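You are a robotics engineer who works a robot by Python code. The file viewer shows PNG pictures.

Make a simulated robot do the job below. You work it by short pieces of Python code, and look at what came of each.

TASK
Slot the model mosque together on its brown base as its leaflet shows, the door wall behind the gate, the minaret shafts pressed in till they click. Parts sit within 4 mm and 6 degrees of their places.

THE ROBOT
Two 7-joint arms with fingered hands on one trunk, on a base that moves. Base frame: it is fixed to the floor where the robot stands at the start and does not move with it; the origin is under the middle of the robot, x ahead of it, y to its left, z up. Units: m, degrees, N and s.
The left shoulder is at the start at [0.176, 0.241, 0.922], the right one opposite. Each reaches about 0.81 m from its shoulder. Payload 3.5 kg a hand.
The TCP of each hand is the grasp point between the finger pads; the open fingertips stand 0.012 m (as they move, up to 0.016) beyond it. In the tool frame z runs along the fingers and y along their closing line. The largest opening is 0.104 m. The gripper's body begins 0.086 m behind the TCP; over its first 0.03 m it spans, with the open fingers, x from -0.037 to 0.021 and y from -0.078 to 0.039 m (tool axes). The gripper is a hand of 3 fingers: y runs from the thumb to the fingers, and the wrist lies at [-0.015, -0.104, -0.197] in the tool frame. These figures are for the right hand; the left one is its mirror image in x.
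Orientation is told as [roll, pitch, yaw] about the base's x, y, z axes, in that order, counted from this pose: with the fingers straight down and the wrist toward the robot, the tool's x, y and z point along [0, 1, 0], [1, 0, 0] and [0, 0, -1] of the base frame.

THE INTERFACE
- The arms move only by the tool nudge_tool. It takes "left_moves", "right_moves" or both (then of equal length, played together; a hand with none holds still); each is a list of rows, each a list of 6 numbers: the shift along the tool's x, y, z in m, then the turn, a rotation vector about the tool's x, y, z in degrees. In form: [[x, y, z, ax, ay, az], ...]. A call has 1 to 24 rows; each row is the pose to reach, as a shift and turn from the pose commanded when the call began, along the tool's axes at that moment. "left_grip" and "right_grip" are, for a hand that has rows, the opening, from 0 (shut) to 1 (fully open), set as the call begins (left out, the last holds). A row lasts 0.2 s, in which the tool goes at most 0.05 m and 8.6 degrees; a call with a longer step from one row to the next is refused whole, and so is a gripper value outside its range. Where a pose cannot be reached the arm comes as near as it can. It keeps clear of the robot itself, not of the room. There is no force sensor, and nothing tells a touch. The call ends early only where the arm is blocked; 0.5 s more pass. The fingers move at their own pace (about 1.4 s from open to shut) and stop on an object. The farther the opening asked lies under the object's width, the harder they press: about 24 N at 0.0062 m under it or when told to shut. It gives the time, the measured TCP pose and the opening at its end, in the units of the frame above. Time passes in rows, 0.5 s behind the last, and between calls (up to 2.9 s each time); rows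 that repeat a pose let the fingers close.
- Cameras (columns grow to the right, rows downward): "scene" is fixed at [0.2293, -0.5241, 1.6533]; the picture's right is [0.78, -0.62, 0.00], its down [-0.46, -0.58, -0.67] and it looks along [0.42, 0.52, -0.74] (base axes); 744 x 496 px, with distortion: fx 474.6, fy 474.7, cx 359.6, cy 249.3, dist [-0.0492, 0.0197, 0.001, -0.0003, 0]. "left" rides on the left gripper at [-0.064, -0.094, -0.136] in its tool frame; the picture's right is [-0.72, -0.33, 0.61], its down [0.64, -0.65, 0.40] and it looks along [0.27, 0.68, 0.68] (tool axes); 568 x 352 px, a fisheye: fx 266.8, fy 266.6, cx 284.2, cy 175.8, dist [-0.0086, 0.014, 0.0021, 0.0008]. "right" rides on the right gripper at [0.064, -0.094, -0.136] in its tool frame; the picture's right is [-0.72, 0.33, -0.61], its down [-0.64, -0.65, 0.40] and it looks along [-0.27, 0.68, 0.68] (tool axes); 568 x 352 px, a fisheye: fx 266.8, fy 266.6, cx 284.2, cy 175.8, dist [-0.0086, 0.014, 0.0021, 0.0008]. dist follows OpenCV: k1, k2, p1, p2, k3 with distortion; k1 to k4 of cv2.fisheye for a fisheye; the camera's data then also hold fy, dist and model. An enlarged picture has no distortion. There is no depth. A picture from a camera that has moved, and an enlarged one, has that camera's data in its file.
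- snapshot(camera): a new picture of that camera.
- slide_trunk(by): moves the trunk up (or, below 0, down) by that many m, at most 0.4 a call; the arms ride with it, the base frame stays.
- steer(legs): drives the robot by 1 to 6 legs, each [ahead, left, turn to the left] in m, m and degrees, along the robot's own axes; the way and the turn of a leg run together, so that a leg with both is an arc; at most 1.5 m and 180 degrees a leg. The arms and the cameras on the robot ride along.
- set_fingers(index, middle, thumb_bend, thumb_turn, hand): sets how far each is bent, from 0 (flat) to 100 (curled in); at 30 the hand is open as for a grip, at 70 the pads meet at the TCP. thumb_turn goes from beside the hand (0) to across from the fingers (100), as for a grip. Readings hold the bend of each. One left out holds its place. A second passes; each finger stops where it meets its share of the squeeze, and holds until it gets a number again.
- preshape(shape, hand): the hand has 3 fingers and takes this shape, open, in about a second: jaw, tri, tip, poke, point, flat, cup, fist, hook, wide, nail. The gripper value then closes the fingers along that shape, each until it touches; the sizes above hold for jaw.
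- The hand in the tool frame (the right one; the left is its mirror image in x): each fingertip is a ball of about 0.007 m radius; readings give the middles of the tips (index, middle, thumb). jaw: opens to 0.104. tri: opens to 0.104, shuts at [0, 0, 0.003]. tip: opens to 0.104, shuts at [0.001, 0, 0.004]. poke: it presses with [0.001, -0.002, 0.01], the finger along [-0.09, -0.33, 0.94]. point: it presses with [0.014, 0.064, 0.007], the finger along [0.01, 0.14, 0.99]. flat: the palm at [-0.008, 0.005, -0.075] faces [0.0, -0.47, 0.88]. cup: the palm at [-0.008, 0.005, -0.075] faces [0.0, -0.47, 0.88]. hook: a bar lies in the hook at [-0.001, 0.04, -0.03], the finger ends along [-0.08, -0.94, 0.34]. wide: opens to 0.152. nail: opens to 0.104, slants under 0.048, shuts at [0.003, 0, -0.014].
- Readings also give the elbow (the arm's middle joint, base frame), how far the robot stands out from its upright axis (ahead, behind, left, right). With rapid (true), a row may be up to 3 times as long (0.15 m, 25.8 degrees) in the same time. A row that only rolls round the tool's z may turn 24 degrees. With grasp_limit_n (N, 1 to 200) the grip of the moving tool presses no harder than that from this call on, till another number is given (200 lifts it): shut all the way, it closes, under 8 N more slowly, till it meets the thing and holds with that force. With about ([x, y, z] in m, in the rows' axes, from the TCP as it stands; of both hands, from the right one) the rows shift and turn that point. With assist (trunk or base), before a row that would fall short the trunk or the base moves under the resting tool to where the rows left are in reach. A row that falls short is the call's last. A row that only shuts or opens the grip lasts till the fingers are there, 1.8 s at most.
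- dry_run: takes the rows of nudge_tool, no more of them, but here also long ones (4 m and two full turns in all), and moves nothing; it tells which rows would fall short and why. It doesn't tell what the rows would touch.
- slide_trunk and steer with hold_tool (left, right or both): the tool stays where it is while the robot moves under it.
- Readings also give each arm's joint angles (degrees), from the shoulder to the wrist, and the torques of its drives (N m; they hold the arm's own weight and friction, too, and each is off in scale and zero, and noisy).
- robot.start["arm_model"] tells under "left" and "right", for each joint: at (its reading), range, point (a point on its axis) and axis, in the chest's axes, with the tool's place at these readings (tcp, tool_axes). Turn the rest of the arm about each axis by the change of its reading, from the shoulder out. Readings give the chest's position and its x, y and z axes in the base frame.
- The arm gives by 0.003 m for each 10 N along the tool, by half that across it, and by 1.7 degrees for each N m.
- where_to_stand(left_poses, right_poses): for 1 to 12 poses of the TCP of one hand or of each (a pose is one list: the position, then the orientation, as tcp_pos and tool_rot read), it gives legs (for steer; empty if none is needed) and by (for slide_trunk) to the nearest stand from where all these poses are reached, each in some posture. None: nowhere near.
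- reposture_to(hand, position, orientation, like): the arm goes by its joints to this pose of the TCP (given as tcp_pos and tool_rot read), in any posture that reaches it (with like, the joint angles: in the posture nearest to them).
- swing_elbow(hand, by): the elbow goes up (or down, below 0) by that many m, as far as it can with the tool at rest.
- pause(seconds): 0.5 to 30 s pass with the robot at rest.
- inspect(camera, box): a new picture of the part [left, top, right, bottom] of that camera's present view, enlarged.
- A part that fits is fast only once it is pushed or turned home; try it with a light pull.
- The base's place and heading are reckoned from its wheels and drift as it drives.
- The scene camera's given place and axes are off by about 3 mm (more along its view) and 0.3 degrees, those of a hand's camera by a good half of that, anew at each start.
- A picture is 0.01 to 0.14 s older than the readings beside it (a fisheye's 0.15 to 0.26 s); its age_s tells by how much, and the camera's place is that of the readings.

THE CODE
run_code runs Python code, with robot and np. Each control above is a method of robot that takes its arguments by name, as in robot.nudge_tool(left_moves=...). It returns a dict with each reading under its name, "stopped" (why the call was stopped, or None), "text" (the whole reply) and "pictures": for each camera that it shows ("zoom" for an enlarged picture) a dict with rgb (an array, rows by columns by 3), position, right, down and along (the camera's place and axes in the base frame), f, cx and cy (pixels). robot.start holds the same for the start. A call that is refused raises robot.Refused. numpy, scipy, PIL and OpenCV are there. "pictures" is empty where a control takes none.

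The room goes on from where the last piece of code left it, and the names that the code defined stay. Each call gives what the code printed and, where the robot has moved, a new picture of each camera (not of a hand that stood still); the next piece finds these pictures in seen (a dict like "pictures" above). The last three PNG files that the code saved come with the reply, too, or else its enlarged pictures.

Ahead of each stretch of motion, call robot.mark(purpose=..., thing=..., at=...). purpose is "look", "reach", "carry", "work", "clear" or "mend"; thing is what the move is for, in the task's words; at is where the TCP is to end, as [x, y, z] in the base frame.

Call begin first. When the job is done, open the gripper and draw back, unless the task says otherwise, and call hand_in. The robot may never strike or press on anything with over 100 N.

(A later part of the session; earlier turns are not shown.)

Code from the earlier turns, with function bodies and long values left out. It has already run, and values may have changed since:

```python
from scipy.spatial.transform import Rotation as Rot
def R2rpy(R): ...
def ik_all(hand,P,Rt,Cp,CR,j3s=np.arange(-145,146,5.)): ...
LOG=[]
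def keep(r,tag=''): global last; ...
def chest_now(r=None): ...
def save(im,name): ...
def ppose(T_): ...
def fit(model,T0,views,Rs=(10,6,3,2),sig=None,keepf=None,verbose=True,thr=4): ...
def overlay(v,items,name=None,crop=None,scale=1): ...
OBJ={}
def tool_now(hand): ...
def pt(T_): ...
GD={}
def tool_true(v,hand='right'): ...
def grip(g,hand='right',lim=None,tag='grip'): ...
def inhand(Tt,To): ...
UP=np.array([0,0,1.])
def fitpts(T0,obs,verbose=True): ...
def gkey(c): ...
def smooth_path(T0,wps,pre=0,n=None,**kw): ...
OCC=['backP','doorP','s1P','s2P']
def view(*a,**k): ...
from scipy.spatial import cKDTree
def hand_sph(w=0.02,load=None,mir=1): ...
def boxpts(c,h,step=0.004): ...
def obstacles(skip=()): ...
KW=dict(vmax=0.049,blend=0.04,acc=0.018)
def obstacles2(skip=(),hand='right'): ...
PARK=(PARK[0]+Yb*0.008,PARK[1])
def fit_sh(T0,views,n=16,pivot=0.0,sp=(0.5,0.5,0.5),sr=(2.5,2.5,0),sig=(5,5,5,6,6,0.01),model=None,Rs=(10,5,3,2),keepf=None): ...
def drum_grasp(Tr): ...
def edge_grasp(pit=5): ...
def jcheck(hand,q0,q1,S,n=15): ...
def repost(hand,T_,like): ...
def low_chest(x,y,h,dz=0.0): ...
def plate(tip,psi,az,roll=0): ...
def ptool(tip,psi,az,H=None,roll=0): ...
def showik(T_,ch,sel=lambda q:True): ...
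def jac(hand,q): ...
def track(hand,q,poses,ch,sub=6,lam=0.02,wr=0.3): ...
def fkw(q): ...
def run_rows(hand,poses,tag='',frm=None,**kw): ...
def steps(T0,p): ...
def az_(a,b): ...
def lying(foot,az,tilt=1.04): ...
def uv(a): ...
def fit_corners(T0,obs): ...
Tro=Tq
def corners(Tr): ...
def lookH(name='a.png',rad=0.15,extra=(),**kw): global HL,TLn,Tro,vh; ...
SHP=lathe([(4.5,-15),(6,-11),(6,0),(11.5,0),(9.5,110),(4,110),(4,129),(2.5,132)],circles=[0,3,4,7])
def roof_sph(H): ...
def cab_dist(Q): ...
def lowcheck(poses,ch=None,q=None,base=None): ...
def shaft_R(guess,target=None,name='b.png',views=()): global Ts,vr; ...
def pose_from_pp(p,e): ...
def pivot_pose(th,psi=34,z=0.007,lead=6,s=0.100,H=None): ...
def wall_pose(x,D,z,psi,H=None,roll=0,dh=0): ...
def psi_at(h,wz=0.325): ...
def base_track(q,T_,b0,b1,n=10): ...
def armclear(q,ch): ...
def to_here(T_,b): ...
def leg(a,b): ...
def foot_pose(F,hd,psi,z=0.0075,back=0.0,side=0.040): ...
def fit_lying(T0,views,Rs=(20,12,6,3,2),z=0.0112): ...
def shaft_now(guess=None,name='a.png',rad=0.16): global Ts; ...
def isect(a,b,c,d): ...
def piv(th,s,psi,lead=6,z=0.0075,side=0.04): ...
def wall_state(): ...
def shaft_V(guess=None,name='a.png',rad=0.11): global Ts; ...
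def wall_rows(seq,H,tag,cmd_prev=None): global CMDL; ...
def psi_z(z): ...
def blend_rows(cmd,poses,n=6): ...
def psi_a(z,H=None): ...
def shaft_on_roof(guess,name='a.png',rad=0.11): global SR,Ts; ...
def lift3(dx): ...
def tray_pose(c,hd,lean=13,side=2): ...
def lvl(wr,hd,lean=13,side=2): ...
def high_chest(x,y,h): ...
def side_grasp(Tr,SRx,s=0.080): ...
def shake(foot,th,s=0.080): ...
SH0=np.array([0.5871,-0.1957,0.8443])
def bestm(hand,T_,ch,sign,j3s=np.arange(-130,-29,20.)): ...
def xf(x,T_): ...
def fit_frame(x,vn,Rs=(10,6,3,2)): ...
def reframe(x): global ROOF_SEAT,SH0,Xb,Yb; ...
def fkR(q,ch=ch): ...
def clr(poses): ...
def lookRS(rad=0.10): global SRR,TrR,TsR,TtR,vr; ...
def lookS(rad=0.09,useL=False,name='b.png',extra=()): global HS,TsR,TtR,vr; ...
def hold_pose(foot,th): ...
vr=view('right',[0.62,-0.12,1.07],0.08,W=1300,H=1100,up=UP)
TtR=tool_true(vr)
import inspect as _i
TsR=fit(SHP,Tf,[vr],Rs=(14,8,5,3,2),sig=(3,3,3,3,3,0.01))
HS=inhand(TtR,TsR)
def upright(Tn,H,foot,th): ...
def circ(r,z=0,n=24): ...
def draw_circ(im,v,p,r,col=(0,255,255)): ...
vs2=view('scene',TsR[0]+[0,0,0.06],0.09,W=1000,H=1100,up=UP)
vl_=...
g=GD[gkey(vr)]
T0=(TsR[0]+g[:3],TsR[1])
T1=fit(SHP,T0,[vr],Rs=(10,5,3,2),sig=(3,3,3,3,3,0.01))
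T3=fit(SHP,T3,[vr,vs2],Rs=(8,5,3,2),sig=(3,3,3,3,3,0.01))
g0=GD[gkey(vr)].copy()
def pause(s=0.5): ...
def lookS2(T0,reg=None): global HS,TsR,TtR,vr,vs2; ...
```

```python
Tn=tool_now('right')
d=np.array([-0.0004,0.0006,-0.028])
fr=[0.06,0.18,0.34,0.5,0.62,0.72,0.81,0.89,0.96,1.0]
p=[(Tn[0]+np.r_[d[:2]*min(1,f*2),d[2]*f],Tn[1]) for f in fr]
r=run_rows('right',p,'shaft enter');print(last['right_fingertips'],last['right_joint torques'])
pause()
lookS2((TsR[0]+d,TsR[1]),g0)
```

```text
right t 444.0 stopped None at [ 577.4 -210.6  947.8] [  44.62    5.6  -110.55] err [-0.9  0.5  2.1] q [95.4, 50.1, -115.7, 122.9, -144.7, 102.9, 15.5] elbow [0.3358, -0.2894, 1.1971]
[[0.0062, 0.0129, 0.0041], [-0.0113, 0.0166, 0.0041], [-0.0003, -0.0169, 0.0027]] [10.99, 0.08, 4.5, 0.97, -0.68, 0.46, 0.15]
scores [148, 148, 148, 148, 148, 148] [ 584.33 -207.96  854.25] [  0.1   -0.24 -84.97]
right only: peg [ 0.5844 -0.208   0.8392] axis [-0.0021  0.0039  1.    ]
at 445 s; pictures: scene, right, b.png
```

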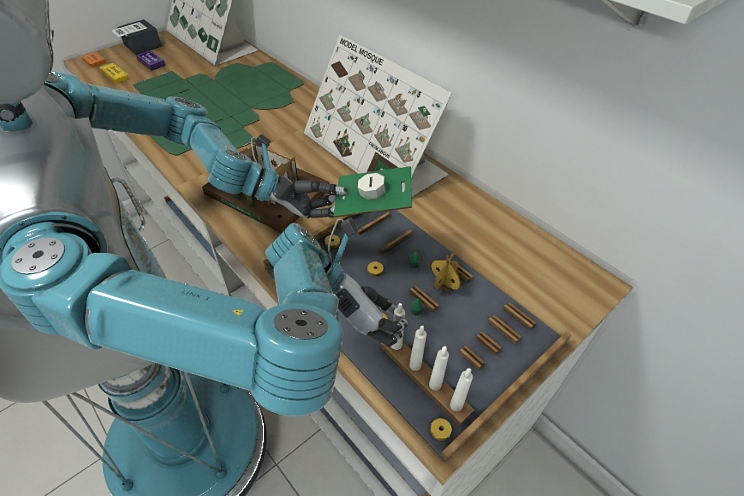

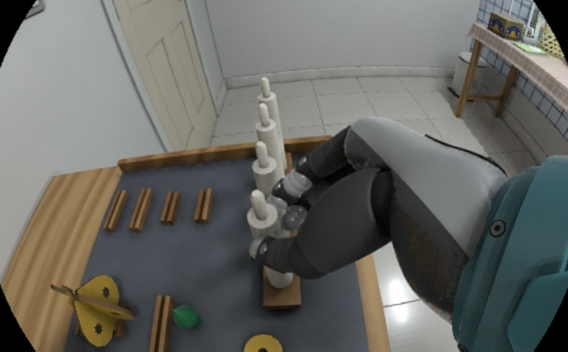

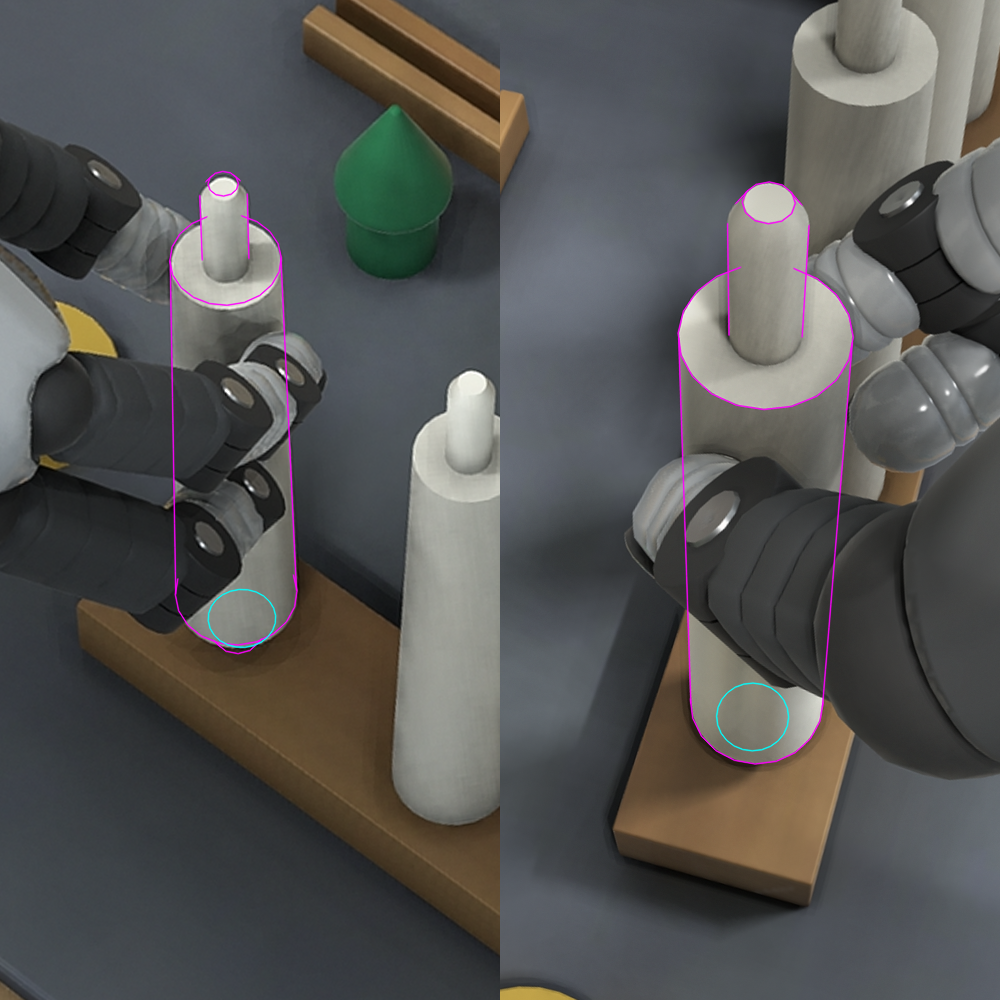

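```python
Tn=tool_now('right')
d=np.array([0.0008,-0.0003,-0.0088])
p=[(Tn[0]+d*f,Tn[1]) for f in [0.25,0.55,0.8,1.0]]
r=run_rows('right',p,'shaft down');print(last['right_fingertips'],last['right_joint torques'])
lookS2((TsR[0]+d,TsR[1]),g0)
```

```text
right t 445.6 stopped None at [ 578.6 -212.   938.8] [  44.56    5.65 -110.7 ] err [ 0.4 -1.2 -0.3] q [94.3, 49.7, -116.2, 121.7, -145.7, 102.0, 16.0] elbow [0.3346, -0.285, 1.1948]
[[0.0062, 0.0129, 0.0041], [-0.0113, 0.0166, 0.0041], [-0.0003, -0.0169, 0.0027]] [10.97, 0.1, 4.47, 0.9, -0.65, 0.47, 0.14]
scores [143, 143, 143, 143, 143, 143] [ 585.61 -209.4   845.12] [  0.11  -0.18 -84.97]
right only: peg [ 0.5856 -0.2094  0.8301] axis [-0.0022  0.003   1.    ]
at 446 s; pictures: scene, right, b.png
```

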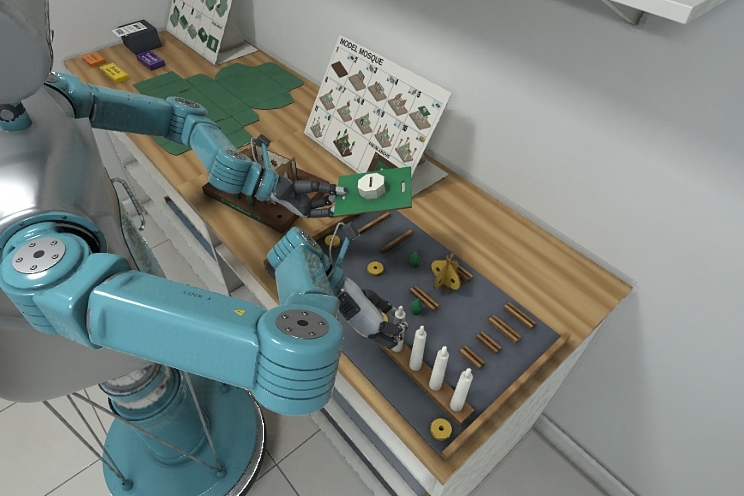

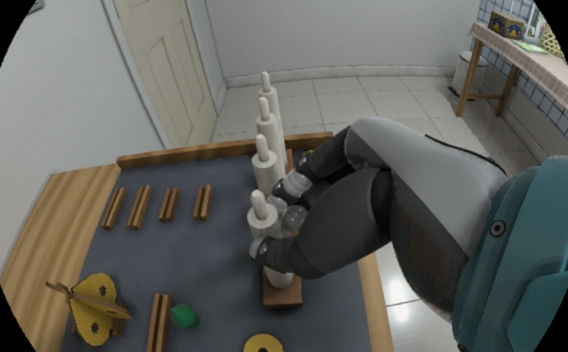

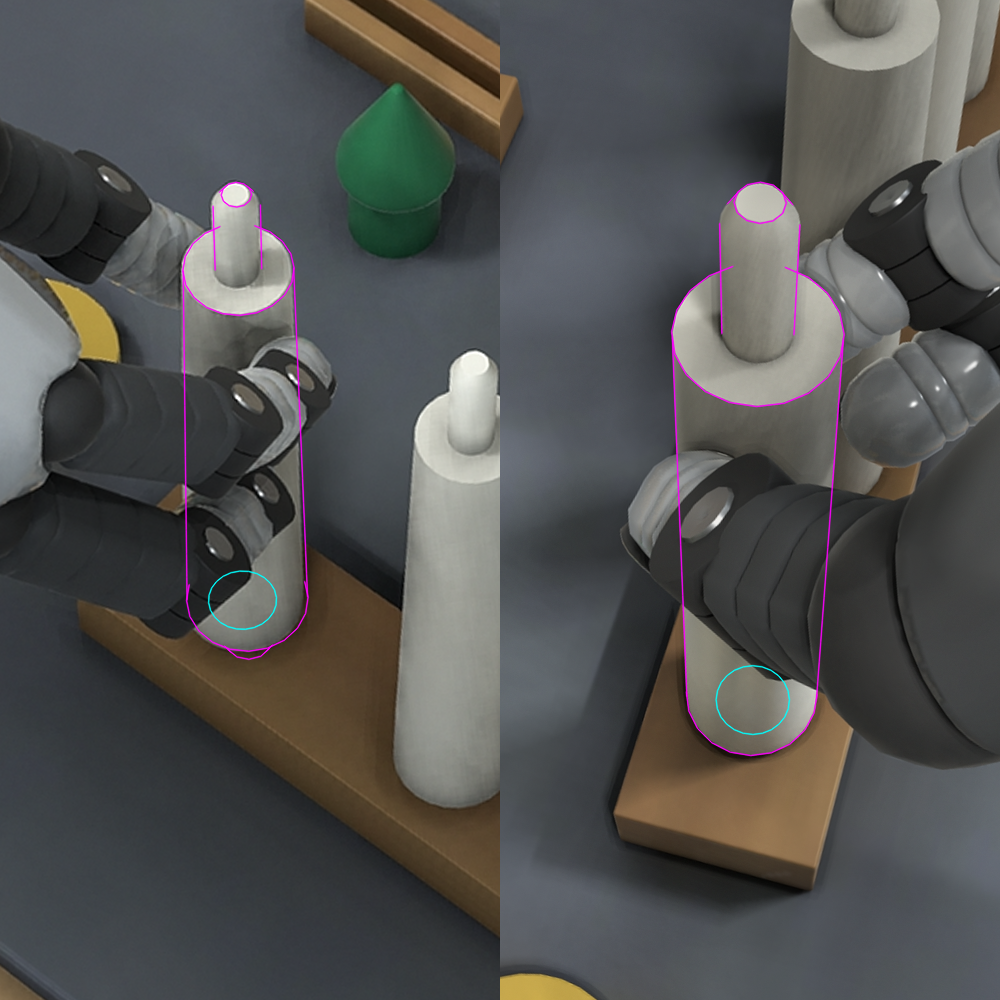

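```python
grip(0.28)
print(last['right_fingertips'])
lookS2((np.array(SH0),TsR[1]),g0)
```

```text
t 447.0 w 0.0259 [58.0, 59.0, 60.0, 100.0] [[0.0059, 0.0218, 0.0038], [-0.0108, 0.0213, 0.0034], [0.0001, -0.0231, 0.0023]] [0.5786, -0.2085, 0.9394] [44.6, 5.7, -110.5]
[[0.0059, 0.0218, 0.0038], [-0.0108, 0.0213, 0.0034], [0.0001, -0.0231, 0.0023]]
scores [136, 136, 136, 136, 136, 136] [ 585.11 -209.42  844.77] [ -0.1   -0.01 -84.97]
right only: peg [ 0.5851 -0.2094  0.8298] axis [0.0018 0.0003 1.    ]
at 447 s; pictures: scene, right, b.png
```

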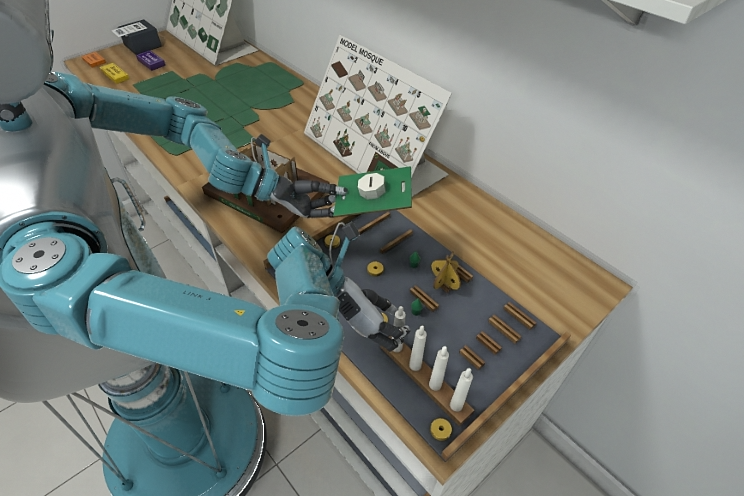

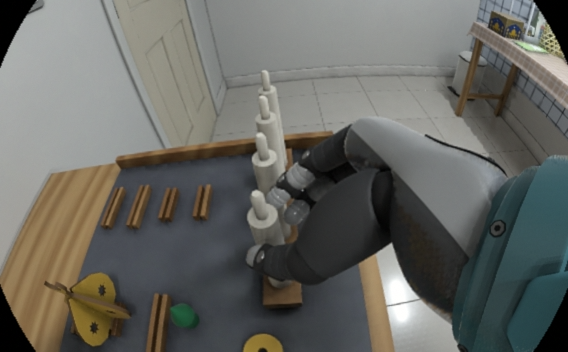

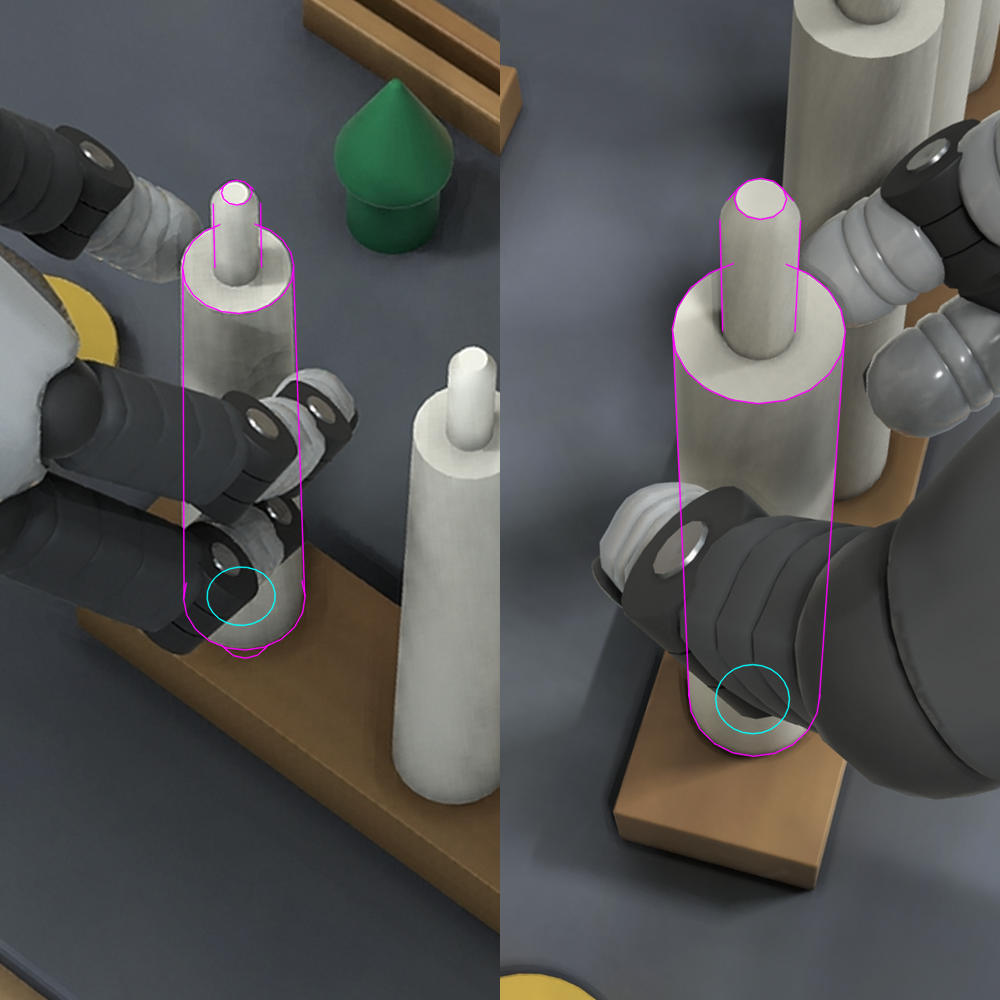

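```python
OBJ['sh0']=(np.array([0.5852,-0.2088,0.8443]),np.eye(3))
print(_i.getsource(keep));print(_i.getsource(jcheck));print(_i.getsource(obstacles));print(OCC if len(str(OCC))<1500 else type(OCC))
lookH()
print(*ppose(Tro))
print(PARK)
```

```text
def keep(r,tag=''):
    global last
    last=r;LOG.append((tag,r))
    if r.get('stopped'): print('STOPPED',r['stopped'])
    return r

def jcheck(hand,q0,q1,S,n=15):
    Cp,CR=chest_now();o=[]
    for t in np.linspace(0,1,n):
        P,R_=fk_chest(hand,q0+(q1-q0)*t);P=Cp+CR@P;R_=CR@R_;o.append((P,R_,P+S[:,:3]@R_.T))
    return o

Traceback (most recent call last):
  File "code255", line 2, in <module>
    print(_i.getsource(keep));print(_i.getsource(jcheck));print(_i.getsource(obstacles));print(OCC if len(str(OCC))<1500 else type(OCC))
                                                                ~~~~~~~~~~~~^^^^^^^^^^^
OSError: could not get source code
at 447 s; pictures: none, as the robot has not moved
```

```python
print(OCC if len(str(OCC))<1500 else type(OCC))
lookH()
print(*ppose(Tro))
print(PARK)
prev=None
for tag,r in LOG:
    if 'right_joint angles' in r:
        print(r['clock'],tag,np.round(r['right_joint angles']).astype(int).tolist(),r['right_tcp_pos'],np.round(r['right_tool_rot']).astype(int).tolist(),r['right_width'],'| L',np.round(r['left_joint angles']).astype(int).tolist()) if 95<r['clock']<260 else None
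```

```text
124] [0.5646, 0.3596, 0.9176] [4, -11, 15] 0.0011 | L [73, 69, -83, 88, 151, -47, -87]
171.6 shift [89, 8, -112, 125, 28, -100, 124] [0.5623, 0.3583, 0.9145] [4, -11, 15] 0.0011 | L [73, 69, -83, 88, 151, -47, -87]
172.7 shift [88, 8, -113, 124, 26, -99, 124] [0.5628, 0.3588, 0.904] [4, -11, 15] 0.0011 | L [73, 69, -83, 88, 151, -47, -87]
173.2 pause [88, 8, -113, 124, 26, -99, 124] [0.5627, 0.3587, 0.9041] [4, -11, 15] 0.0011 | L [73, 69, -83, 88, 151, -47, -87]
174.5 grip [88, 8, -113, 124, 26, -99, 124] [0.5628, 0.3587, 0.9039] [4, -11, 15] 0.011 | L [73, 69, -83, 88, 151, -47, -87]
179.2 to shaft0 [116, 132, -101, 130, 78, -65, 8] [0.5925, -0.1908, 1.0062] [0, 0, 5] 0.0067 | L [73, 69, -83, 87, 151, -47, -87]
180.1 preshape [116, 132, -101, 130, 77, -65, 9] [0.5926, -0.1904, 1.0063] [0, 0, 5] 0.0997 | L [73, 69, -83, 87, 151, -47, -87]
181.9 turn [120, 116, -109, 128, 74, -62, 16] [0.5897, -0.1903, 1.0056] [0, 0, 5] 0.1037 | L [73, 69, -83, 87, 151, -47, -87]
182.4 pause [120, 116, -109, 128, 74, -62, 16] [0.5894, -0.1904, 1.0058] [0, 0, 5] 0.1037 | L [73, 69, -83, 87, 151, -47, -87]
183.3 preshape L [120, 116, -109, 128, 74, -62, 16] [0.5893, -0.1905, 1.0058] [0, 0, 5] 0.1037 | L [73, 69, -83, 87, 151, -47, -87]
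188.7 L to gate [120, 116, -109, 128, 74, -62, 16] [0.5893, -0.1904, 1.0059] [0, 0, 5] 0.1037 | L [75, -15, -94, 43, 67, -31, 58]
189.2 pause [120, 117, -109, 128, 74, -62, 16] [0.5893, -0.1905, 1.0058] [0, 0, 5] 0.1037 | L [75, -15, -94, 43, 67, -31, 58]
190.6 L down [120, 117, -109, 128, 74, -62, 16] [0.5892, -0.1903, 1.006] [0, 0, 5] 0.1037 | L [71, -17, -94, 36, 69, -27, 52]
191.1 pause [120, 116, -109, 128, 74, -62, 16] [0.5894, -0.1913, 1.0057] [0, 0, 5] 0.1037 | L [71, -17, -94, 36, 69, -27, 52]
192.8 L grip gate [120, 117, -109, 128, 74, -62, 16] [0.5897, -0.1915, 1.0055] [0, 0, 5] 0.1037 | L [71, -17, -94, 36, 69, -27, 52]
193.3 pause [120, 117, -109, 128, 74, -62, 16] [0.5896, -0.1914, 1.0056] [0, 0, 5] 0.1037 | L [71, -17, -94, 36, 69, -27, 52]
194.7 L lift [120, 117, -109, 128, 74, -62, 16] [0.5897, -0.1915, 1.0055] [0, 0, 5] 0.1037 | L [76, -13, -93, 47, 64, -33, 62]
195.2 pause [120, 117, -109, 128, 74, -62, 16] [0.5897, -0.1915, 1.0055] [0, 0, 5] 0.1037 | L [76, -13, -93, 47, 64, -33, 62]
199.5 L carry gate [120, 117, -109, 128, 74, -62, 16] [0.5899, -0.1914, 1.0057] [0, 0, 5] 0.1037 | L [89, 33, -131, 138, -11, -70, 46]
200.0 pause [120, 117, -109, 128, 74, -62, 16] [0.5897, -0.1915, 1.0055] [0, 0, 5] 0.1037 | L [89, 33, -131, 138, -11, -70, 46]
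200.7 L align [120, 117, -109, 128, 74, -62, 16] [0.5898, -0.1915, 1.0056] [0, 0, 5] 0.1037 | L [85, 35, -129, 136, -15, -68, 44]
201.2 pause [120, 117, -109, 128, 74, -62, 16] [0.5897, -0.1915, 1.0055] [0, 0, 5] 0.1037 | L [85, 35, -129, 136, -15, -68, 44]
202.3 L enter [120, 116, -109, 128, 74, -62, 16] [0.5897, -0.1914, 1.0055] [0, 0, 5] 0.1037 | L [80, 37, -126, 136, -16, -67, 40]
202.8 pause [120, 116, -109, 128, 74, -62, 16] [0.5897, -0.1914, 1.0056] [0, 0, 5] 0.1037 | L [80, 37, -126, 136, -16, -67, 40]
204.1 L seat [120, 117, -109, 128, 74, -62, 16] [0.5898, -0.1915, 1.0055] [0, 0, 5] 0.1037 | L [79, 37, -126, 134, -17, -66, 40]
204.6 pause [120, 117, -109, 128, 74, -62, 16] [0.5897, -0.1915, 1.0055] [0, 0, 5] 0.1037 | L [79, 37, -126, 134, -17, -66, 40]
205.6 L release [120, 117, -109, 128, 74, -62, 16] [0.5897, -0.1915, 1.0055] [0, 0, 5] 0.1037 | L [79, 37, -126, 134, -17, -66, 40]
211.2 L park [120, 117, -108, 128, 74, -63, 16] [0.5897, -0.1915, 1.0056] [0, 0, 5] 0.1037 | L [16, 77, -20, 94, -40, 52, 100]
211.7 pause [120, 117, -108, 128, 74, -63, 16] [0.5898, -0.1914, 1.0055] [0, 0, 5] 0.1037 | L [16, 77, -20, 94, -40, 52, 100]
213.4 down sh0 [116, 117, -119, 126, 66, -50, 17] [0.5846, -0.1937, 0.9405] [0, 0, 5] 0.0344 | L [16, 77, -20, 94, -40, 52, 100]
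214.9 grip sh0 [116, 118, -119, 126, 66, -50, 17] [0.5845, -0.1936, 0.9404] [0, 0, 5] 0.0118 | L [16, 77, -20, 94, -40, 52, 100]
215.4 pause [116, 118, -119, 126, 66, -50, 17] [0.5845, -0.1936, 0.9405] [0, 0, 5] 0.0105 | L [16, 77, -20, 94, -40, 52, 100]
217.1 lift sh0 [117, 118, -111, 128, 71, -58, 15] [0.5839, -0.1944, 0.9807] [0, 0, 5] 0.0 | L [16, 77, -20, 94, -40, 52, 100]
218.8 pause [117, 118, -111, 128, 71, -58, 15] [0.584, -0.1945, 0.9807] [0, 0, 5] 0.0 | L [16, 77, -20, 94, -40, 52, 100]
222.8 to dome pair [107, 19, -104, 108, 88, -33, -16] [0.6063, 0.3733, 1.0304] [-20, -4, 109] 0.0216 | L [17, 76, -20, 93, -41, 52, 100]
223.3 pause [107, 19, -104, 108, 88, -33, -16] [0.6063, 0.3731, 1.0305] [-20, -4, 109] 0.0216 | L [17, 76, -20, 93, -41, 52, 100]
224.7 down dome [103, 18, -106, 103, 88, -30, -22] [0.6234, 0.3756, 0.9884] [-20, -4, 109] 0.0216 | L [16, 76, -20, 94, -41, 52, 100]
226.4 grip pair [103, 18, -106, 103, 88, -30, -22] [0.6234, 0.3755, 0.9885] [-20, -4, 109] 0.0005 | L [16, 76, -20, 94, -41, 52, 100]
226.9 pause [103, 18, -106, 103, 88, -30, -22] [0.6231, 0.3756, 0.9886] [-20, -4, 109] 0.0003 | L [16, 76, -20, 94, -41, 52, 100]
228.4 lift pair [105, 18, -104, 104, 92, -32, -23] [0.6228, 0.3759, 1.0144] [-20, -4, 109] 0.0003 | L [16, 76, -20, 93, -41, 52, 100]
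228.9 pause [105, 18, -104, 104, 92, -32, -23] [0.623, 0.3759, 1.0144] [-20, -4, 109] 0.0003 | L [16, 76, -20, 93, -41, 52, 100]
233.8 carry pair [94, 64, -112, 104, 31, -60, 63] [0.7799, -0.1157, 0.9064] [-22, -4, 2] 0.0003 | L [16, 77, -20, 94, -40, 52, 100]
234.3 pause [94, 64, -112, 104, 31, -60, 63] [0.7798, -0.1161, 0.9064] [-22, -4, 2] 0.0003 | L [16, 77, -20, 94, -40, 52, 100]
235.3 align pair [93, 64, -112, 104, 30, -60, 62] [0.7759, -0.1139, 0.8981] [-23, -3, 4] 0.0003 | L [16, 77, -20, 94, -40, 52, 100]
235.8 pause [94, 64, -112, 104, 31, -60, 62] [0.7761, -0.1138, 0.8983] [-23, -3, 4] 0.0003 | L [16, 77, -20, 94, -40, 52, 100]
237.1 enter pair [93, 63, -114, 103, 30, -59, 64] [0.7745, -0.1153, 0.8938] [-23, -3, 4] 0.0003 | L [16, 76, -20, 94, -41, 52, 100]
237.6 pause [93, 63, -114, 103, 30, -59, 64] [0.774, -0.1153, 0.8936] [-23, -3, 4] 0.0003 | L [16, 76, -20, 93, -41, 52, 100]
238.5 seat pair [92, 62, -114, 102, 29, -59, 64] [0.7753, -0.1148, 0.8853] [-23, -3, 4] 0.0003 | L [16, 76, -20, 93, -41, 52, 100]
239.9 release pair [92, 62, -114, 102, 29, -59, 65] [0.7748, -0.1148, 0.8851] [-23, -3, 4] 0.0226 | L [16, 76, -20, 93, -41, 52, 100]
240.4 pause [92, 62, -114, 102, 29, -59, 65] [0.7749, -0.1148, 0.8852] [-23, -3, 4] 0.023 | L [16, 76, -20, 93, -41, 52, 100]
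244.7 to drum [96, 2, -98, 98, 50, -81, 91] [0.6435, 0.3856, 0.9719] [0, 0, 18] 0.0714 | L [16, 76, -20, 94, -41, 52, 100]
245.2 pause [96, 2, -98, 98, 50, -81, 91] [0.6435, 0.3857, 0.9717] [0, 0, 18] 0.0714 | L [16, 76, -20, 94, -41, 52, 100]
246.2 down drum [92, 2, -101, 97, 47, -79, 92] [0.6441, 0.3848, 0.9414] [0, 0, 18] 0.0714 | L [16, 76, -20, 94, -41, 52, 100]
247.5 grip drum [92, 2, -101, 97, 47, -79, 92] [0.6444, 0.3847, 0.9411] [0, 0, 18] 0.0456 | L [16, 76, -20, 94, -41, 52, 100]
250.0 lift roof [98, 2, -95, 99, 54, -83, 89] [0.6438, 0.3848, 1.0031] [0, 0, 18] 0.047 | L [16, 76, -20, 93, -41, 52, 100]
250.5 pause [98, 2, -95, 99, 54, -83, 89] [0.6436, 0.385, 1.0029] [0, 0, 18] 0.047 | L [16, 76, -20, 93, -41, 52, 100]
253.9 reposture [98, 2, -95, 99, 54, -83, 89] [0.6435, 0.385, 1.0028] [0, 0, 18] 0.047 | L [34, 78, -40, 111, -63, 56, -66]
254.8 preshape L [98, 2, -95, 99, 54, -83, 89] [0.6435, 0.385, 1.0029] [0, 0, 18] 0.047 | L [34, 78, -40, 111, -63, 56, -66]
256.5 L to edge [98, 2, -95, 99, 54, -83, 89] [0.6435, 0.3851, 1.0029] [0, 0, 18] 0.047 | L [40, 68, -43, 114, -76, 56, -52]
257.0 pause [98, 2, -95, 99, 54, -83, 89] [0.6436, 0.3851, 1.0028] [0, 0, 18] 0.047 | L [40, 68, -43, 114, -76, 56, -52]
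258.4 L at slot [98, 2, -95, 99, 54, -83, 89] [0.6435, 0.3851, 1.0028] [0, 0, 18] 0.047 | L [42, 62, -46, 115, -83, 56, -45]
258.9 pause [98, 2, -95, 99, 54, -83, 89] [0.6435, 0.3851, 1.0028] [0, 0, 18] 0.047 | L [42, 62, -46, 115, -83, 56, -45]
259.4  [98, 2, -95, 99, 54, -83, 89] [0.6436, 0.385, 1.0028] [0, 0, 18] 0.047 | L [42, 62, -46, 115, -84, 56, -44]
at 447 s; pictures: a.png
```

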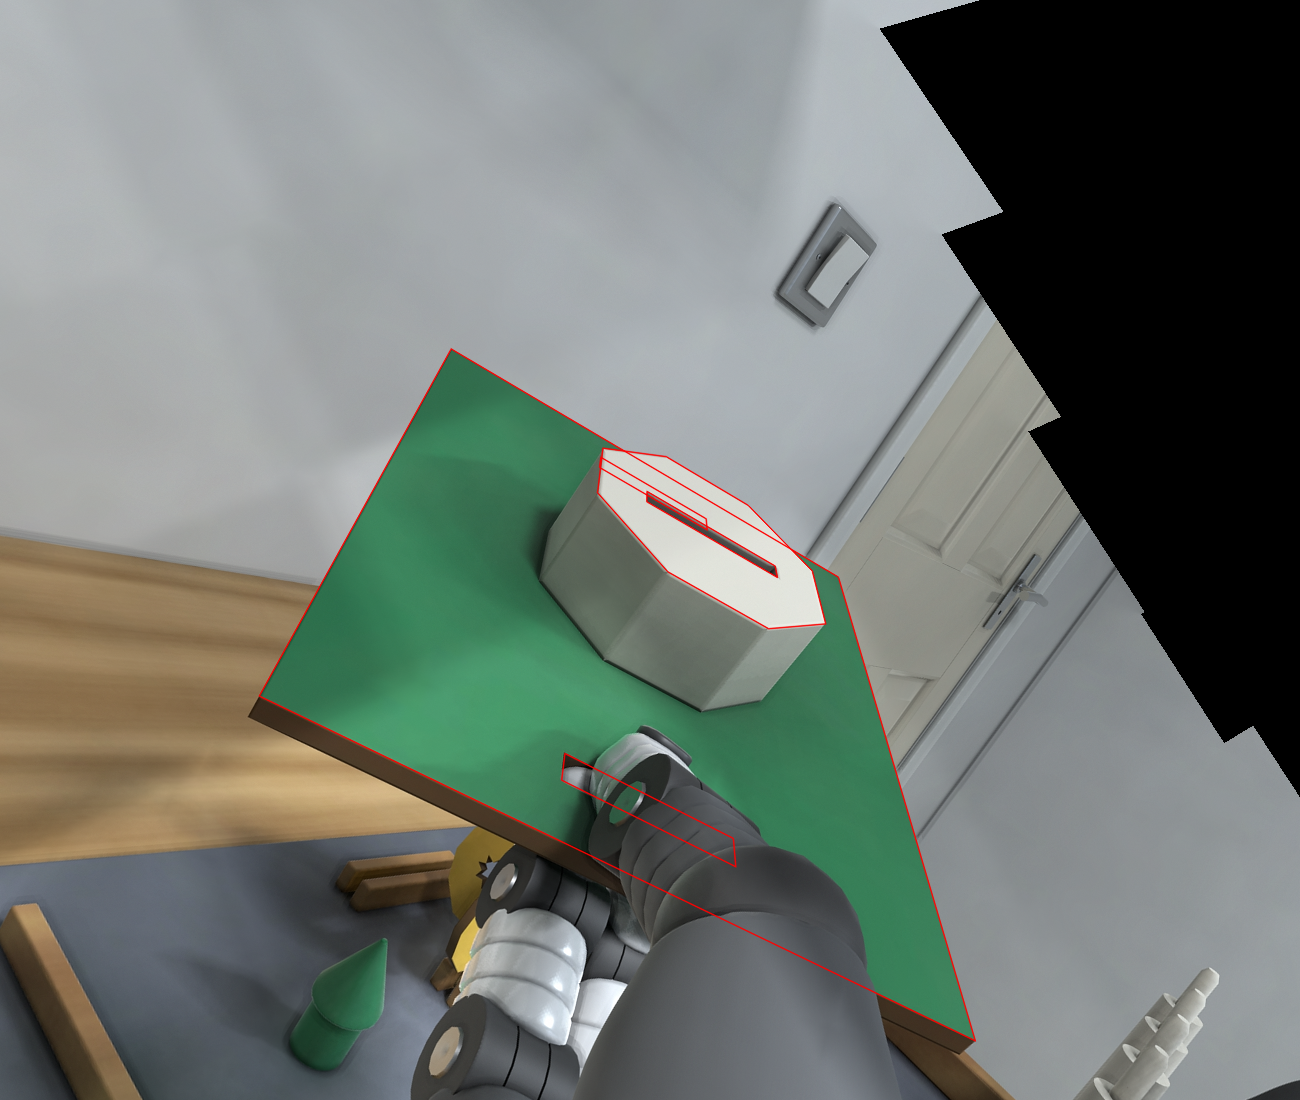

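```python
print(*ppose(Tro),Tro[1][:,2]);print(PARK[0],R2rpy(PARK[1]))
ch=chest_now()
Gd=drum_grasp(Tro);Gpre=(Gd[0]-Gd[1][:,2]*0.05,Gd[1]);print(*pt(Gd))
for x in ik_all('right',Gpre[0],Gpre[1],ch[0],ch[1],j3s=np.array([-130.,-110,-90,-70,-50])): print(np.round(x[0]),round(x[1]),np.round(x[2],3))
Tn=tool_now('right');print(last['right_joint angles'])
Tw=(Tn[0]-Tn[1][:,2]*0.05+[0,0,0.08],Tn[1])
o=track('right',last['right_joint angles'],smooth_path(Tn,[Tw]),ch);print(o[-1])
p=smooth_path(Tn,[(Tn[0]-Tn[1][:,2]*0.05,Tn[1]),(Gpre[0]+[-0.03,-0.06,0.02],Gpre[1]),Gpre],**KW);o=track('right',last['right_joint angles'],p,ch);print(len(p))
for x in o: print(np.round(x[0]),round(x[1]*1000,1))
```

```text
[ 707.66    2.65 1034.43] [-12.81   0.24  45.75] [-0.156   0.1577  0.9751]
[0.6065 0.6486 0.963 ] [  0. -27. -53.]
[ 704.1    7.6 1048.9] [-12.81   0.24  45.75]
[ 135.   25. -130.   94.  114.  -32.   -4.] 17 [ 0.38  -0.186  1.376]
[ 121.   31. -110.   94.   96.  -46.    2.] 37 [ 0.389 -0.217  1.32 ]
[107.  34. -90.  94.  85. -59.   2.] 50 [ 0.399 -0.228  1.265]
[ 93.  31. -70.  94.  75. -72.  -0.] 43 [ 0.409 -0.221  1.208]
[ 80.  25. -50.  94.  63. -85.  -6.] 30 [ 0.42  -0.194  1.151]
[94.4, 49.7, -116.1, 121.8, -145.6, 102.0, 16.0]
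(array([ 108.0767,   57.1062, -107.9459,  136.7049, -131.4096,  113.5139,   10.1692]), np.float64(1.3291308452521709e-05))
27
[  95.   51. -116.  125. -145.  103.   16.] 0.0
[  97.   53. -115.  130. -144.  107.   17.] 0.0
[  99.   54. -117.  134. -145.  108.   12.] 0.0
[ 101.   54. -119.  135. -148.  107.    6.] 0.1
[ 104.   54. -121.  136. -151.  105.    0.] 0.1
[ 106.   55. -123.  137. -154.  103.   -6.] 0.1
[ 108.   55. -125.  138. -156.  100.  -13.] 0.1
[ 111.   56. -126.  139. -158.   96.  -19.] 0.1
[ 114.   57. -128.  139. -159.   92.  -26.] 0.1
[ 116.   57. -129.  139. -160.   87.  -33.] 0.1
[ 119.   58. -130.  139. -160.   82.  -40.] 0.1
[ 122.   59. -131.  138. -159.   77.  -47.] 0.1
[ 125.   59. -131.  137. -158.   71.  -55.] 0.1
[ 128.   59. -132.  136. -155.   65.  -62.] 0.1
[ 131.   58. -133.  134. -152.   59.  -70.] 0.1
[ 134.   57. -134.  132. -148.   53.  -78.] 0.2
[ 137.   55. -136.  129. -143.   47.  -86.] 0.2
[ 140.   53. -138.  126. -137.   40.  -95.] 0.2
[ 143.   49. -141.  123. -129.   34. -105.] 0.3
[ 147.   44. -144.  119. -119.   27. -116.] 0.5
[ 149.   38. -147.  115. -104.   20. -133.] 13.3
[ 148.   37. -145.  111.  -84.   21. -157.] 0.7
[ 143.   38. -137.  106.  -74.   29. -172.] 15.0
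[ 132.   41. -121.  101.  -76.   41. -172.] 63.5
[ 124.   38. -111.   98.  -81.   47. -172.] 51.9
[ 119.   34. -107.   95.  -85.   48. -172.] 35.1
[ 118.   32. -105.   94.  -87.   49. -172.] 29.8
at 447 s; pictures: none, as the robot has not moved
```

```python
O=obstacles2((),'right');print(O.keys())
roofpts=np.concatenate([boxpts(np.array([0,0,-0.003]),np.array([.061,.076,.003]),0.005),boxpts(np.array([0,0,0.011]),np.array([.027,.027,.011]),0.005)])
O['roof']=cKDTree(Tro[0]+roofpts@Tro[1].T)
TLn=tool_now('left');SL=hand_sph(0.006,None,-1);uu=Rot.random(60,random_state=0).apply([0,0,1])
O['lefthand']=cKDTree(TLn[0]+(SL[:,None,:3]+SL[:,None,3:]*uu).reshape(-1,3)@TLn[1].T)
O['leaflet']=cKDTree(boxpts(np.array([0.9,0.3,0.95]),np.array([.04,.25,.13]),0.02))
Sh=hand_sph(0.07,None,1)
def clr2(poses,S=None,O_=None):
    S=Sh if S is None else S;O_=O_ or O;res={}
    for i,x in enumerate(poses):
        Q=x[0]+S[:,:3]@x[1].T
        for k,t in O_.items():
            d=(t.query(Q)[0]-S[:,3]).min()
            if k not in res or d<res[k][0]: res[k]=(d,i)
    return {k:(round(d*1000),i) for k,(d,i) in res.items() if d<0.08}
for wz,back in [(0.06,0.05),(0.10,0.05)]:
  Tw=(Tn[0]-Tn[1][:,2]*back+[0,0,wz],Tn[1]);qa=track('right',last['right_joint angles'],smooth_path(Tn,[Tw]),ch)[-1][0]
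  for off,yaw in [([0,0,0],0),([-0.03,-0.05,0.03],0),([-0.05,-0.12,0.03],0)]:
    Ge=(Gpre[0]+off,Gpre[1])
    for j3 in [-110.,-90.]:
      s=[x for x in ik_all('right',Ge[0],Ge[1],ch[0],ch[1],j3s=np.array([j3])) if x[0][5]<0]
      if not s: continue
      qb=s[0][0];o=jcheck('right',qa,qb,Sh,n=30);P=np.array([x[0] for x in o]);u=(P[-1]-P[0]);L=np.linalg.norm(u);u/=L;tt=np.clip((P-P[0])@u,0,L)
      print(wz,off,j3,np.round(qb),'dev',round(np.linalg.norm(P-P[0]-tt[:,None]*u,axis=1).max(),3),'zmin',round(P[:,2].min(),3),'z0',round(P[0,2],3),'xmax',round(P[:,0].max(),3),'zmax',round(max(x[2][:,2].max() for x in o),3),clr2(o))
```

```text
dict_keys(['house', 'gate', 'dome', 'rg0', 'cp0', 'sh1', 'rg1', 'cp1', 'sh2', 'rg2', 'cp2', 'sh3', 'rg3', 'cp3', 'sh0', 'lefthand', 'base', 'rim'])
0.06 [0, 0, 0] -110.0 [ 121.   31. -110.   94.   96.  -46.    2.] dev 0.204 zmin 0.965 z0 1.034 xmax 0.752 zmax 1.293 {'sh1': (59, 1), 'cp3': (74, 6), 'sh0': (51, 2), 'lefthand': (-9, 14), 'roof': (34, 28)}
0.06 [0, 0, 0] -90.0 [107.  34. -90.  94.  85. -59.   2.] dev 0.192 zmin 0.969 z0 1.034 xmax 0.767 zmax 1.293 {'sh1': (58, 1), 'cp3': (66, 6), 'sh0': (47, 2), 'lefthand': (-8, 13), 'roof': (35, 29)}
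0.06 [-0.03, -0.05, 0.03] -110.0 [ 126.   41. -110.   99.  101.  -49.   -4.] dev 0.211 zmin 0.969 z0 1.034 xmax 0.737 zmax 1.323 {'sh1': (60, 1), 'sh0': (52, 1), 'lefthand': (-7, 13), 'roof': (58, 29)}
0.06 [-0.03, -0.05, 0.03] -90.0 [112.  43. -90.  99.  91. -61.  -3.] dev 0.202 zmin 0.973 z0 1.034 xmax 0.75 zmax 1.323 {'sh1': (59, 1), 'cp3': (73, 6), 'sh0': (49, 2), 'lefthand': (-7, 13), 'roof': (58, 29)}
0.06 [-0.05, -0.12, 0.03] -110.0 [ 127.   52. -110.  101.  105.  -52.  -16.] dev 0.229 zmin 0.969 z0 1.034 xmax 0.735 zmax 1.323 {'sh1': (60, 1), 'sh0': (54, 1), 'lefthand': (4, 13), 'roof': (71, 29)}
0.06 [-0.05, -0.12, 0.03] -90.0 [112.  54. -90. 101.  96. -62. -13.] dev 0.225 zmin 0.973 z0 1.034 xmax 0.744 zmax 1.323 {'sh1': (59, 1), 'cp3': (76, 6), 'sh0': (51, 1), 'lefthand': (1, 12), 'roof': (71, 29)}
0.1 [0, 0, 0] -110.0 [ 121.   31. -110.   94.   96.  -46.    2.] dev 0.204 zmin 1.002 z0 1.074 xmax 0.751 zmax 1.293 {'sh0': (63, 2), 'lefthand': (-6, 13), 'roof': (35, 29)}
0.1 [0, 0, 0] -90.0 [107.  34. -90.  94.  85. -59.   2.] dev 0.193 zmin 1.007 z0 1.074 xmax 0.766 zmax 1.293 {'sh0': (59, 2), 'lefthand': (-7, 12), 'roof': (35, 29)}
0.1 [-0.03, -0.05, 0.03] -110.0 [ 126.   41. -110.   99.  101.  -49.   -4.] dev 0.208 zmin 1.006 z0 1.074 xmax 0.736 zmax 1.323 {'sh0': (65, 2), 'lefthand': (-1, 13), 'roof': (58, 29)}
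0.1 [-0.03, -0.05, 0.03] -90.0 [112.  43. -90.  99.  91. -61.  -3.] dev 0.199 zmin 1.011 z0 1.074 xmax 0.747 zmax 1.323 {'sh0': (61, 2), 'lefthand': (-3, 12), 'roof': (58, 29)}
0.1 [-0.05, -0.12, 0.03] -110.0 [ 127.   52. -110.  101.  105.  -52.  -16.] dev 0.229 zmin 1.006 z0 1.074 xmax 0.734 zmax 1.323 {'sh0': (65, 2), 'lefthand': (17, 12), 'roof': (71, 29)}
0.1 [-0.05, -0.12, 0.03] -90.0 [112.  54. -90. 101.  96. -62. -13.] dev 0.228 zmin 1.011 z0 1.074 xmax 0.742 zmax 1.323 {'sh0': (63, 2), 'lefthand': (15, 11), 'roof': (71, 29)}
at 447 s; pictures: none, as the robot has not moved
```

```python
res=[]
for th in [15,35,50]:
  for pos in [(0.57,-0.21,1.08),(0.60,-0.21,1.12),(0.62,-0.17,1.10)]:
    Tw=(np.array(pos),upright(Tn,HS,SH0,th)[1]);p=smooth_path(Tn,[(Tn[0]-Tn[1][:,2]*0.045+[0,0,0.01],Tn[1]),Tw],**KW);o1=track('right',last['right_joint angles'],p,ch);qa=o1[-1][0]
    for off in [[0,0,0],[-0.02,-0.04,0.02],[-0.03,-0.10,0.02]]:
      Ge=(Gpre[0]+off,Gpre[1])
      for j3 in [-100.]:
        qb=[x for x in ik_all('right',Ge[0],Ge[1],ch[0],ch[1],j3s=np.array([j3])) if x[0][5]<0][0][0]
        o=jcheck('right',qa,qb,Sh,n=24);P=np.array([x[0] for x in o]);u=(P[-1]-P[0]);L=np.linalg.norm(u);u/=L;tt=np.clip((P-P[0])@u,0,L)
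        print(th,pos,off,len(p),round(max(x[1] for x in o1)*1000,1),np.round(qa).astype(int),np.round(qb).astype(int),'dev',round(np.linalg.norm(P-P[0]-tt[:,None]*u,axis=1).max(),3),'zmin',round(P[:,2].min(),3),'xmax',round(P[:,0].max(),3),'zmax',round(max(x[2][:,2].max() for x in o),3),clr2(o))
```

```text
15 (0.57, -0.21, 1.08) [0, 0, 0] 8 0.2 [ 117   77 -111  138 -139   82  -27] [ 114   33 -100   94   90  -52    2] dev 0.151 zmin 1.05 xmax 0.769 zmax 1.293 {'sh1': (70, 1), 'sh0': (50, 2), 'lefthand': (43, 8), 'roof': (35, 23)}
15 (0.57, -0.21, 1.08) [-0.02, -0.04, 0.02] 8 0.2 [ 117   77 -111  138 -139   82  -27] [ 117   40 -100   98   94  -54   -2] dev 0.153 zmin 1.052 xmax 0.755 zmax 1.313 {'sh1': (70, 1), 'sh0': (51, 2), 'lefthand': (55, 8), 'roof': (48, 23)}
15 (0.57, -0.21, 1.08) [-0.03, -0.1, 0.02] 8 0.2 [ 117   77 -111  138 -139   82  -27] [ 117   49 -100   97   99  -55  -12] dev 0.164 zmin 1.051 xmax 0.751 zmax 1.313 {'sh1': (69, 1), 'sh0': (49, 2), 'lefthand': (69, 8), 'roof': (47, 23)}
15 (0.6, -0.21, 1.12) [0, 0, 0] 8 0.2 [ 120   71 -106  131 -132   83  -31] [ 114   33 -100   94   90  -52    2] dev 0.18 zmin 1.092 xmax 0.774 zmax 1.293 {'lefthand': (63, 7), 'roof': (35, 23)}
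15 (0.6, -0.21, 1.12) [-0.02, -0.04, 0.02] 8 0.2 [ 120   71 -106  131 -132   83  -31] [ 117   40 -100   98   94  -54   -2] dev 0.183 zmin 1.094 xmax 0.76 zmax 1.313 {'lefthand': (74, 7), 'roof': (48, 23)}
15 (0.6, -0.21, 1.12) [-0.03, -0.1, 0.02] 8 0.2 [ 120   71 -106  131 -132   83  -31] [ 117   49 -100   97   99  -55  -12] dev 0.195 zmin 1.093 xmax 0.756 zmax 1.317 {'roof': (47, 23)}
15 (0.62, -0.17, 1.1) [0, 0, 0] 8 0.2 [ 116   62 -107  130 -134   86  -22] [ 114   33 -100   94   90  -52    2] dev 0.167 zmin 1.062 xmax 0.773 zmax 1.293 {'sh0': (78, 2), 'lefthand': (20, 8), 'roof': (25, 5)}
15 (0.62, -0.17, 1.1) [-0.02, -0.04, 0.02] 8 0.2 [ 116   62 -107  130 -134   86  -22] [ 117   40 -100   98   94  -54   -2] dev 0.173 zmin 1.064 xmax 0.761 zmax 1.313 {'sh0': (78, 2), 'lefthand': (30, 7), 'roof': (32, 5)}
15 (0.62, -0.17, 1.1) [-0.03, -0.1, 0.02] 8 0.2 [ 116   62 -107  130 -134   86  -22] [ 117   49 -100   97   99  -55  -12] dev 0.191 zmin 1.064 xmax 0.759 zmax 1.313 {'sh0': (75, 2), 'lefthand': (42, 7), 'roof': (37, 5)}
35 (0.57, -0.21, 1.08) [0, 0, 0] 11 0.2 [ 119   88 -112  134 -133   59  -55] [ 114   33 -100   94   90  -52    2] dev 0.185 zmin 1.08 xmax 0.775 zmax 1.297 {'sh0': (73, 1), 'lefthand': (70, 23), 'roof': (35, 23)}
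35 (0.57, -0.21, 1.08) [-0.02, -0.04, 0.02] 11 0.2 [ 119   88 -112  134 -133   59  -55] [ 117   40 -100   98   94  -54   -2] dev 0.181 zmin 1.08 xmax 0.758 zmax 1.313 {'sh0': (74, 1), 'roof': (48, 23)}
35 (0.57, -0.21, 1.08) [-0.03, -0.1, 0.02] 11 0.2 [ 119   88 -112  134 -133   59  -55] [ 117   49 -100   97   99  -55  -12] dev 0.182 zmin 1.08 xmax 0.749 zmax 1.316 {'sh0': (73, 1), 'roof': (47, 23)}
35 (0.6, -0.21, 1.12) [0, 0, 0] 11 0.2 [ 122   81 -108  128 -125   62  -58] [ 114   33 -100   94   90  -52    2] dev 0.204 zmin 1.098 xmax 0.78 zmax 1.326 {'lefthand': (70, 23), 'roof': (35, 23)}
35 (0.6, -0.21, 1.12) [-0.02, -0.04, 0.02] 11 0.2 [ 122   81 -108  128 -125   62  -58] [ 117   40 -100   98   94  -54   -2] dev 0.204 zmin 1.118 xmax 0.764 zmax 1.341 {'roof': (48, 23)}
35 (0.6, -0.21, 1.12) [-0.03, -0.1, 0.02] 11 0.2 [ 122   81 -108  128 -125   62  -58] [ 117   49 -100   97   99  -55  -12] dev 0.208 zmin 1.118 xmax 0.755 zmax 1.346 {'roof': (47, 23)}
35 (0.62, -0.17, 1.1) [0, 0, 0] 11 0.2 [ 119   73 -110  129 -132   63  -46] [ 114   33 -100   94   90  -52    2] dev 0.18 zmin 1.094 xmax 0.779 zmax 1.297 {'lefthand': (70, 23), 'roof': (35, 23)}
35 (0.62, -0.17, 1.1) [-0.02, -0.04, 0.02] 11 0.2 [ 119   73 -110  129 -132   63  -46] [ 117   40 -100   98   94  -54   -2] dev 0.18 zmin 1.095 xmax 0.765 zmax 1.313 {'roof': (48, 23)}
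35 (0.62, -0.17, 1.1) [-0.03, -0.1, 0.02] 11 0.2 [ 119   73 -110  129 -132   63  -46] [ 117   49 -100   97   99  -55  -12] dev 0.187 zmin 1.094 xmax 0.759 zmax 1.319 {'roof': (47, 23)}
50 (0.57, -0.21, 1.08) [0, 0, 0] 13 0.3 [ 120   91 -112  126 -116   45  -82] [ 114   33 -100   94   90  -52    2] dev 0.215 zmin 1.08 xmax 0.78 zmax 1.32 {'lefthand': (70, 23), 'roof': (35, 23)}
50 (0.57, -0.21, 1.08) [-0.02, -0.04, 0.02] 13 0.3 [ 120   91 -112  126 -116   45  -82] [ 117   40 -100   98   94  -54   -2] dev 0.212 zmin 1.08 xmax 0.762 zmax 1.333 {'roof': (48, 23)}
50 (0.57, -0.21, 1.08) [-0.03, -0.1, 0.02] 13 0.3 [ 120   91 -112  126 -116   45  -82] [ 117   49 -100   97   99  -55  -12] dev 0.209 zmin 1.08 xmax 0.749 zmax 1.335 {'roof': (47, 23)}
50 (0.6, -0.21, 1.12) [0, 0, 0] 13 0.3 [ 123   84 -109  120 -109   49  -84] [ 114   33 -100   94   90  -52    2] dev 0.224 zmin 1.098 xmax 0.786 zmax 1.349 {'lefthand': (70, 23), 'roof': (35, 23)}
50 (0.6, -0.21, 1.12) [-0.02, -0.04, 0.02] 13 0.3 [ 123   84 -109  120 -109   49  -84] [ 117   40 -100   98   94  -54   -2] dev 0.225 zmin 1.118 xmax 0.768 zmax 1.362 {'roof': (48, 23)}
50 (0.6, -0.21, 1.12) [-0.03, -0.1, 0.02] 13 0.3 [ 123   84 -109  120 -109   49  -84] [ 117   49 -100   97   99  -55  -12] dev 0.227 zmin 1.118 xmax 0.756 zmax 1.364 {'roof': (47, 23)}
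50 (0.62, -0.17, 1.1) [0, 0, 0] 13 0.3 [ 121   77 -112  123 -119   47  -70] [ 114   33 -100   94   90  -52    2] dev 0.205 zmin 1.098 xmax 0.786 zmax 1.321 {'lefthand': (70, 23), 'roof': (35, 23)}
50 (0.62, -0.17, 1.1) [-0.02, -0.04, 0.02] 13 0.3 [ 121   77 -112  123 -119   47  -70] [ 117   40 -100   98   94  -54   -2] dev 0.203 zmin 1.1 xmax 0.77 zmax 1.335 {'roof': (48, 23)}
50 (0.62, -0.17, 1.1) [-0.03, -0.1, 0.02] 13 0.3 [ 121   77 -112  123 -119   47  -70] [ 117   49 -100   97   99  -55  -12] dev 0.204 zmin 1.1 xmax 0.76 zmax 1.338 {'roof': (47, 23)}
at 447 s; pictures: none, as the robot has not moved
```

```python
Tn=tool_now('right')
Tw=(np.array([0.575,-0.21,1.09]),upright(Tn,HS,SH0,25)[1])
p=smooth_path(Tn,[(Tn[0]-Tn[1][:,2]*0.055+[0,0,0.004],Tn[1]),Tw],vmax=0.045,blend=0.015,acc=0.015)
print(len(p),clr2(p,hand_sph(0.031,None,1)))
Ge=(Gpre[0]+[-0.015,-0.03,0.015],Gpre[1])
robot.mark(purpose='mend',thing='roof',at=[float(x) for x in Gd[0]])
r=run_rows('right',p,'leave shaft')
qa=np.array(last['right_joint angles']);ch=chest_now()
qb=[x for x in ik_all('right',Ge[0],Ge[1],ch[0],ch[1],j3s=np.array([-100.])) if x[0][5]<0][0][0]
o=jcheck('right',qa,qb,Sh,n=30);P=np.array([x[0] for x in o]);u=(P[-1]-P[0]);L=np.linalg.norm(u);u/=L;tt=np.clip((P-P[0])@u,0,L)
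cl=clr2(o);print(np.round(qb),'dev',round(np.linalg.norm(P-P[0]-tt[:,None]*u,axis=1).max(),3),cl)
if min(v[0] for v in cl.values())>35:
    try: repost('right',Ge,qb)
    except robot.Refused as e: print(e)
```

```text
10 {'sh1': (13, 0), 'sh2': (61, 0), 'sh0': (2, 0)}
right t 449.3 stopped None at [ 574.4 -208.1 1090.3] [ 44.28   5.57 -70.75] err [-0.6  1.9  0.3] q [116.8, 81.0, -107.8, 136.1, -135.5, 72.2, -40.6] elbow [0.181, -0.333, 1.2317]
[ 117.   39. -100.   97.   93.  -54.   -1.] dev 0.169 {'sh0': (71, 2), 'lefthand': (79, 29), 'roof': (44, 29)}
t 454.5 None err [-0.2  1.8  0.1] 0.15 [114.5, 38.9, -95.7, 96.9, 91.8, -56.8, -0.9]
at 455 s; pictures: scene, right
```

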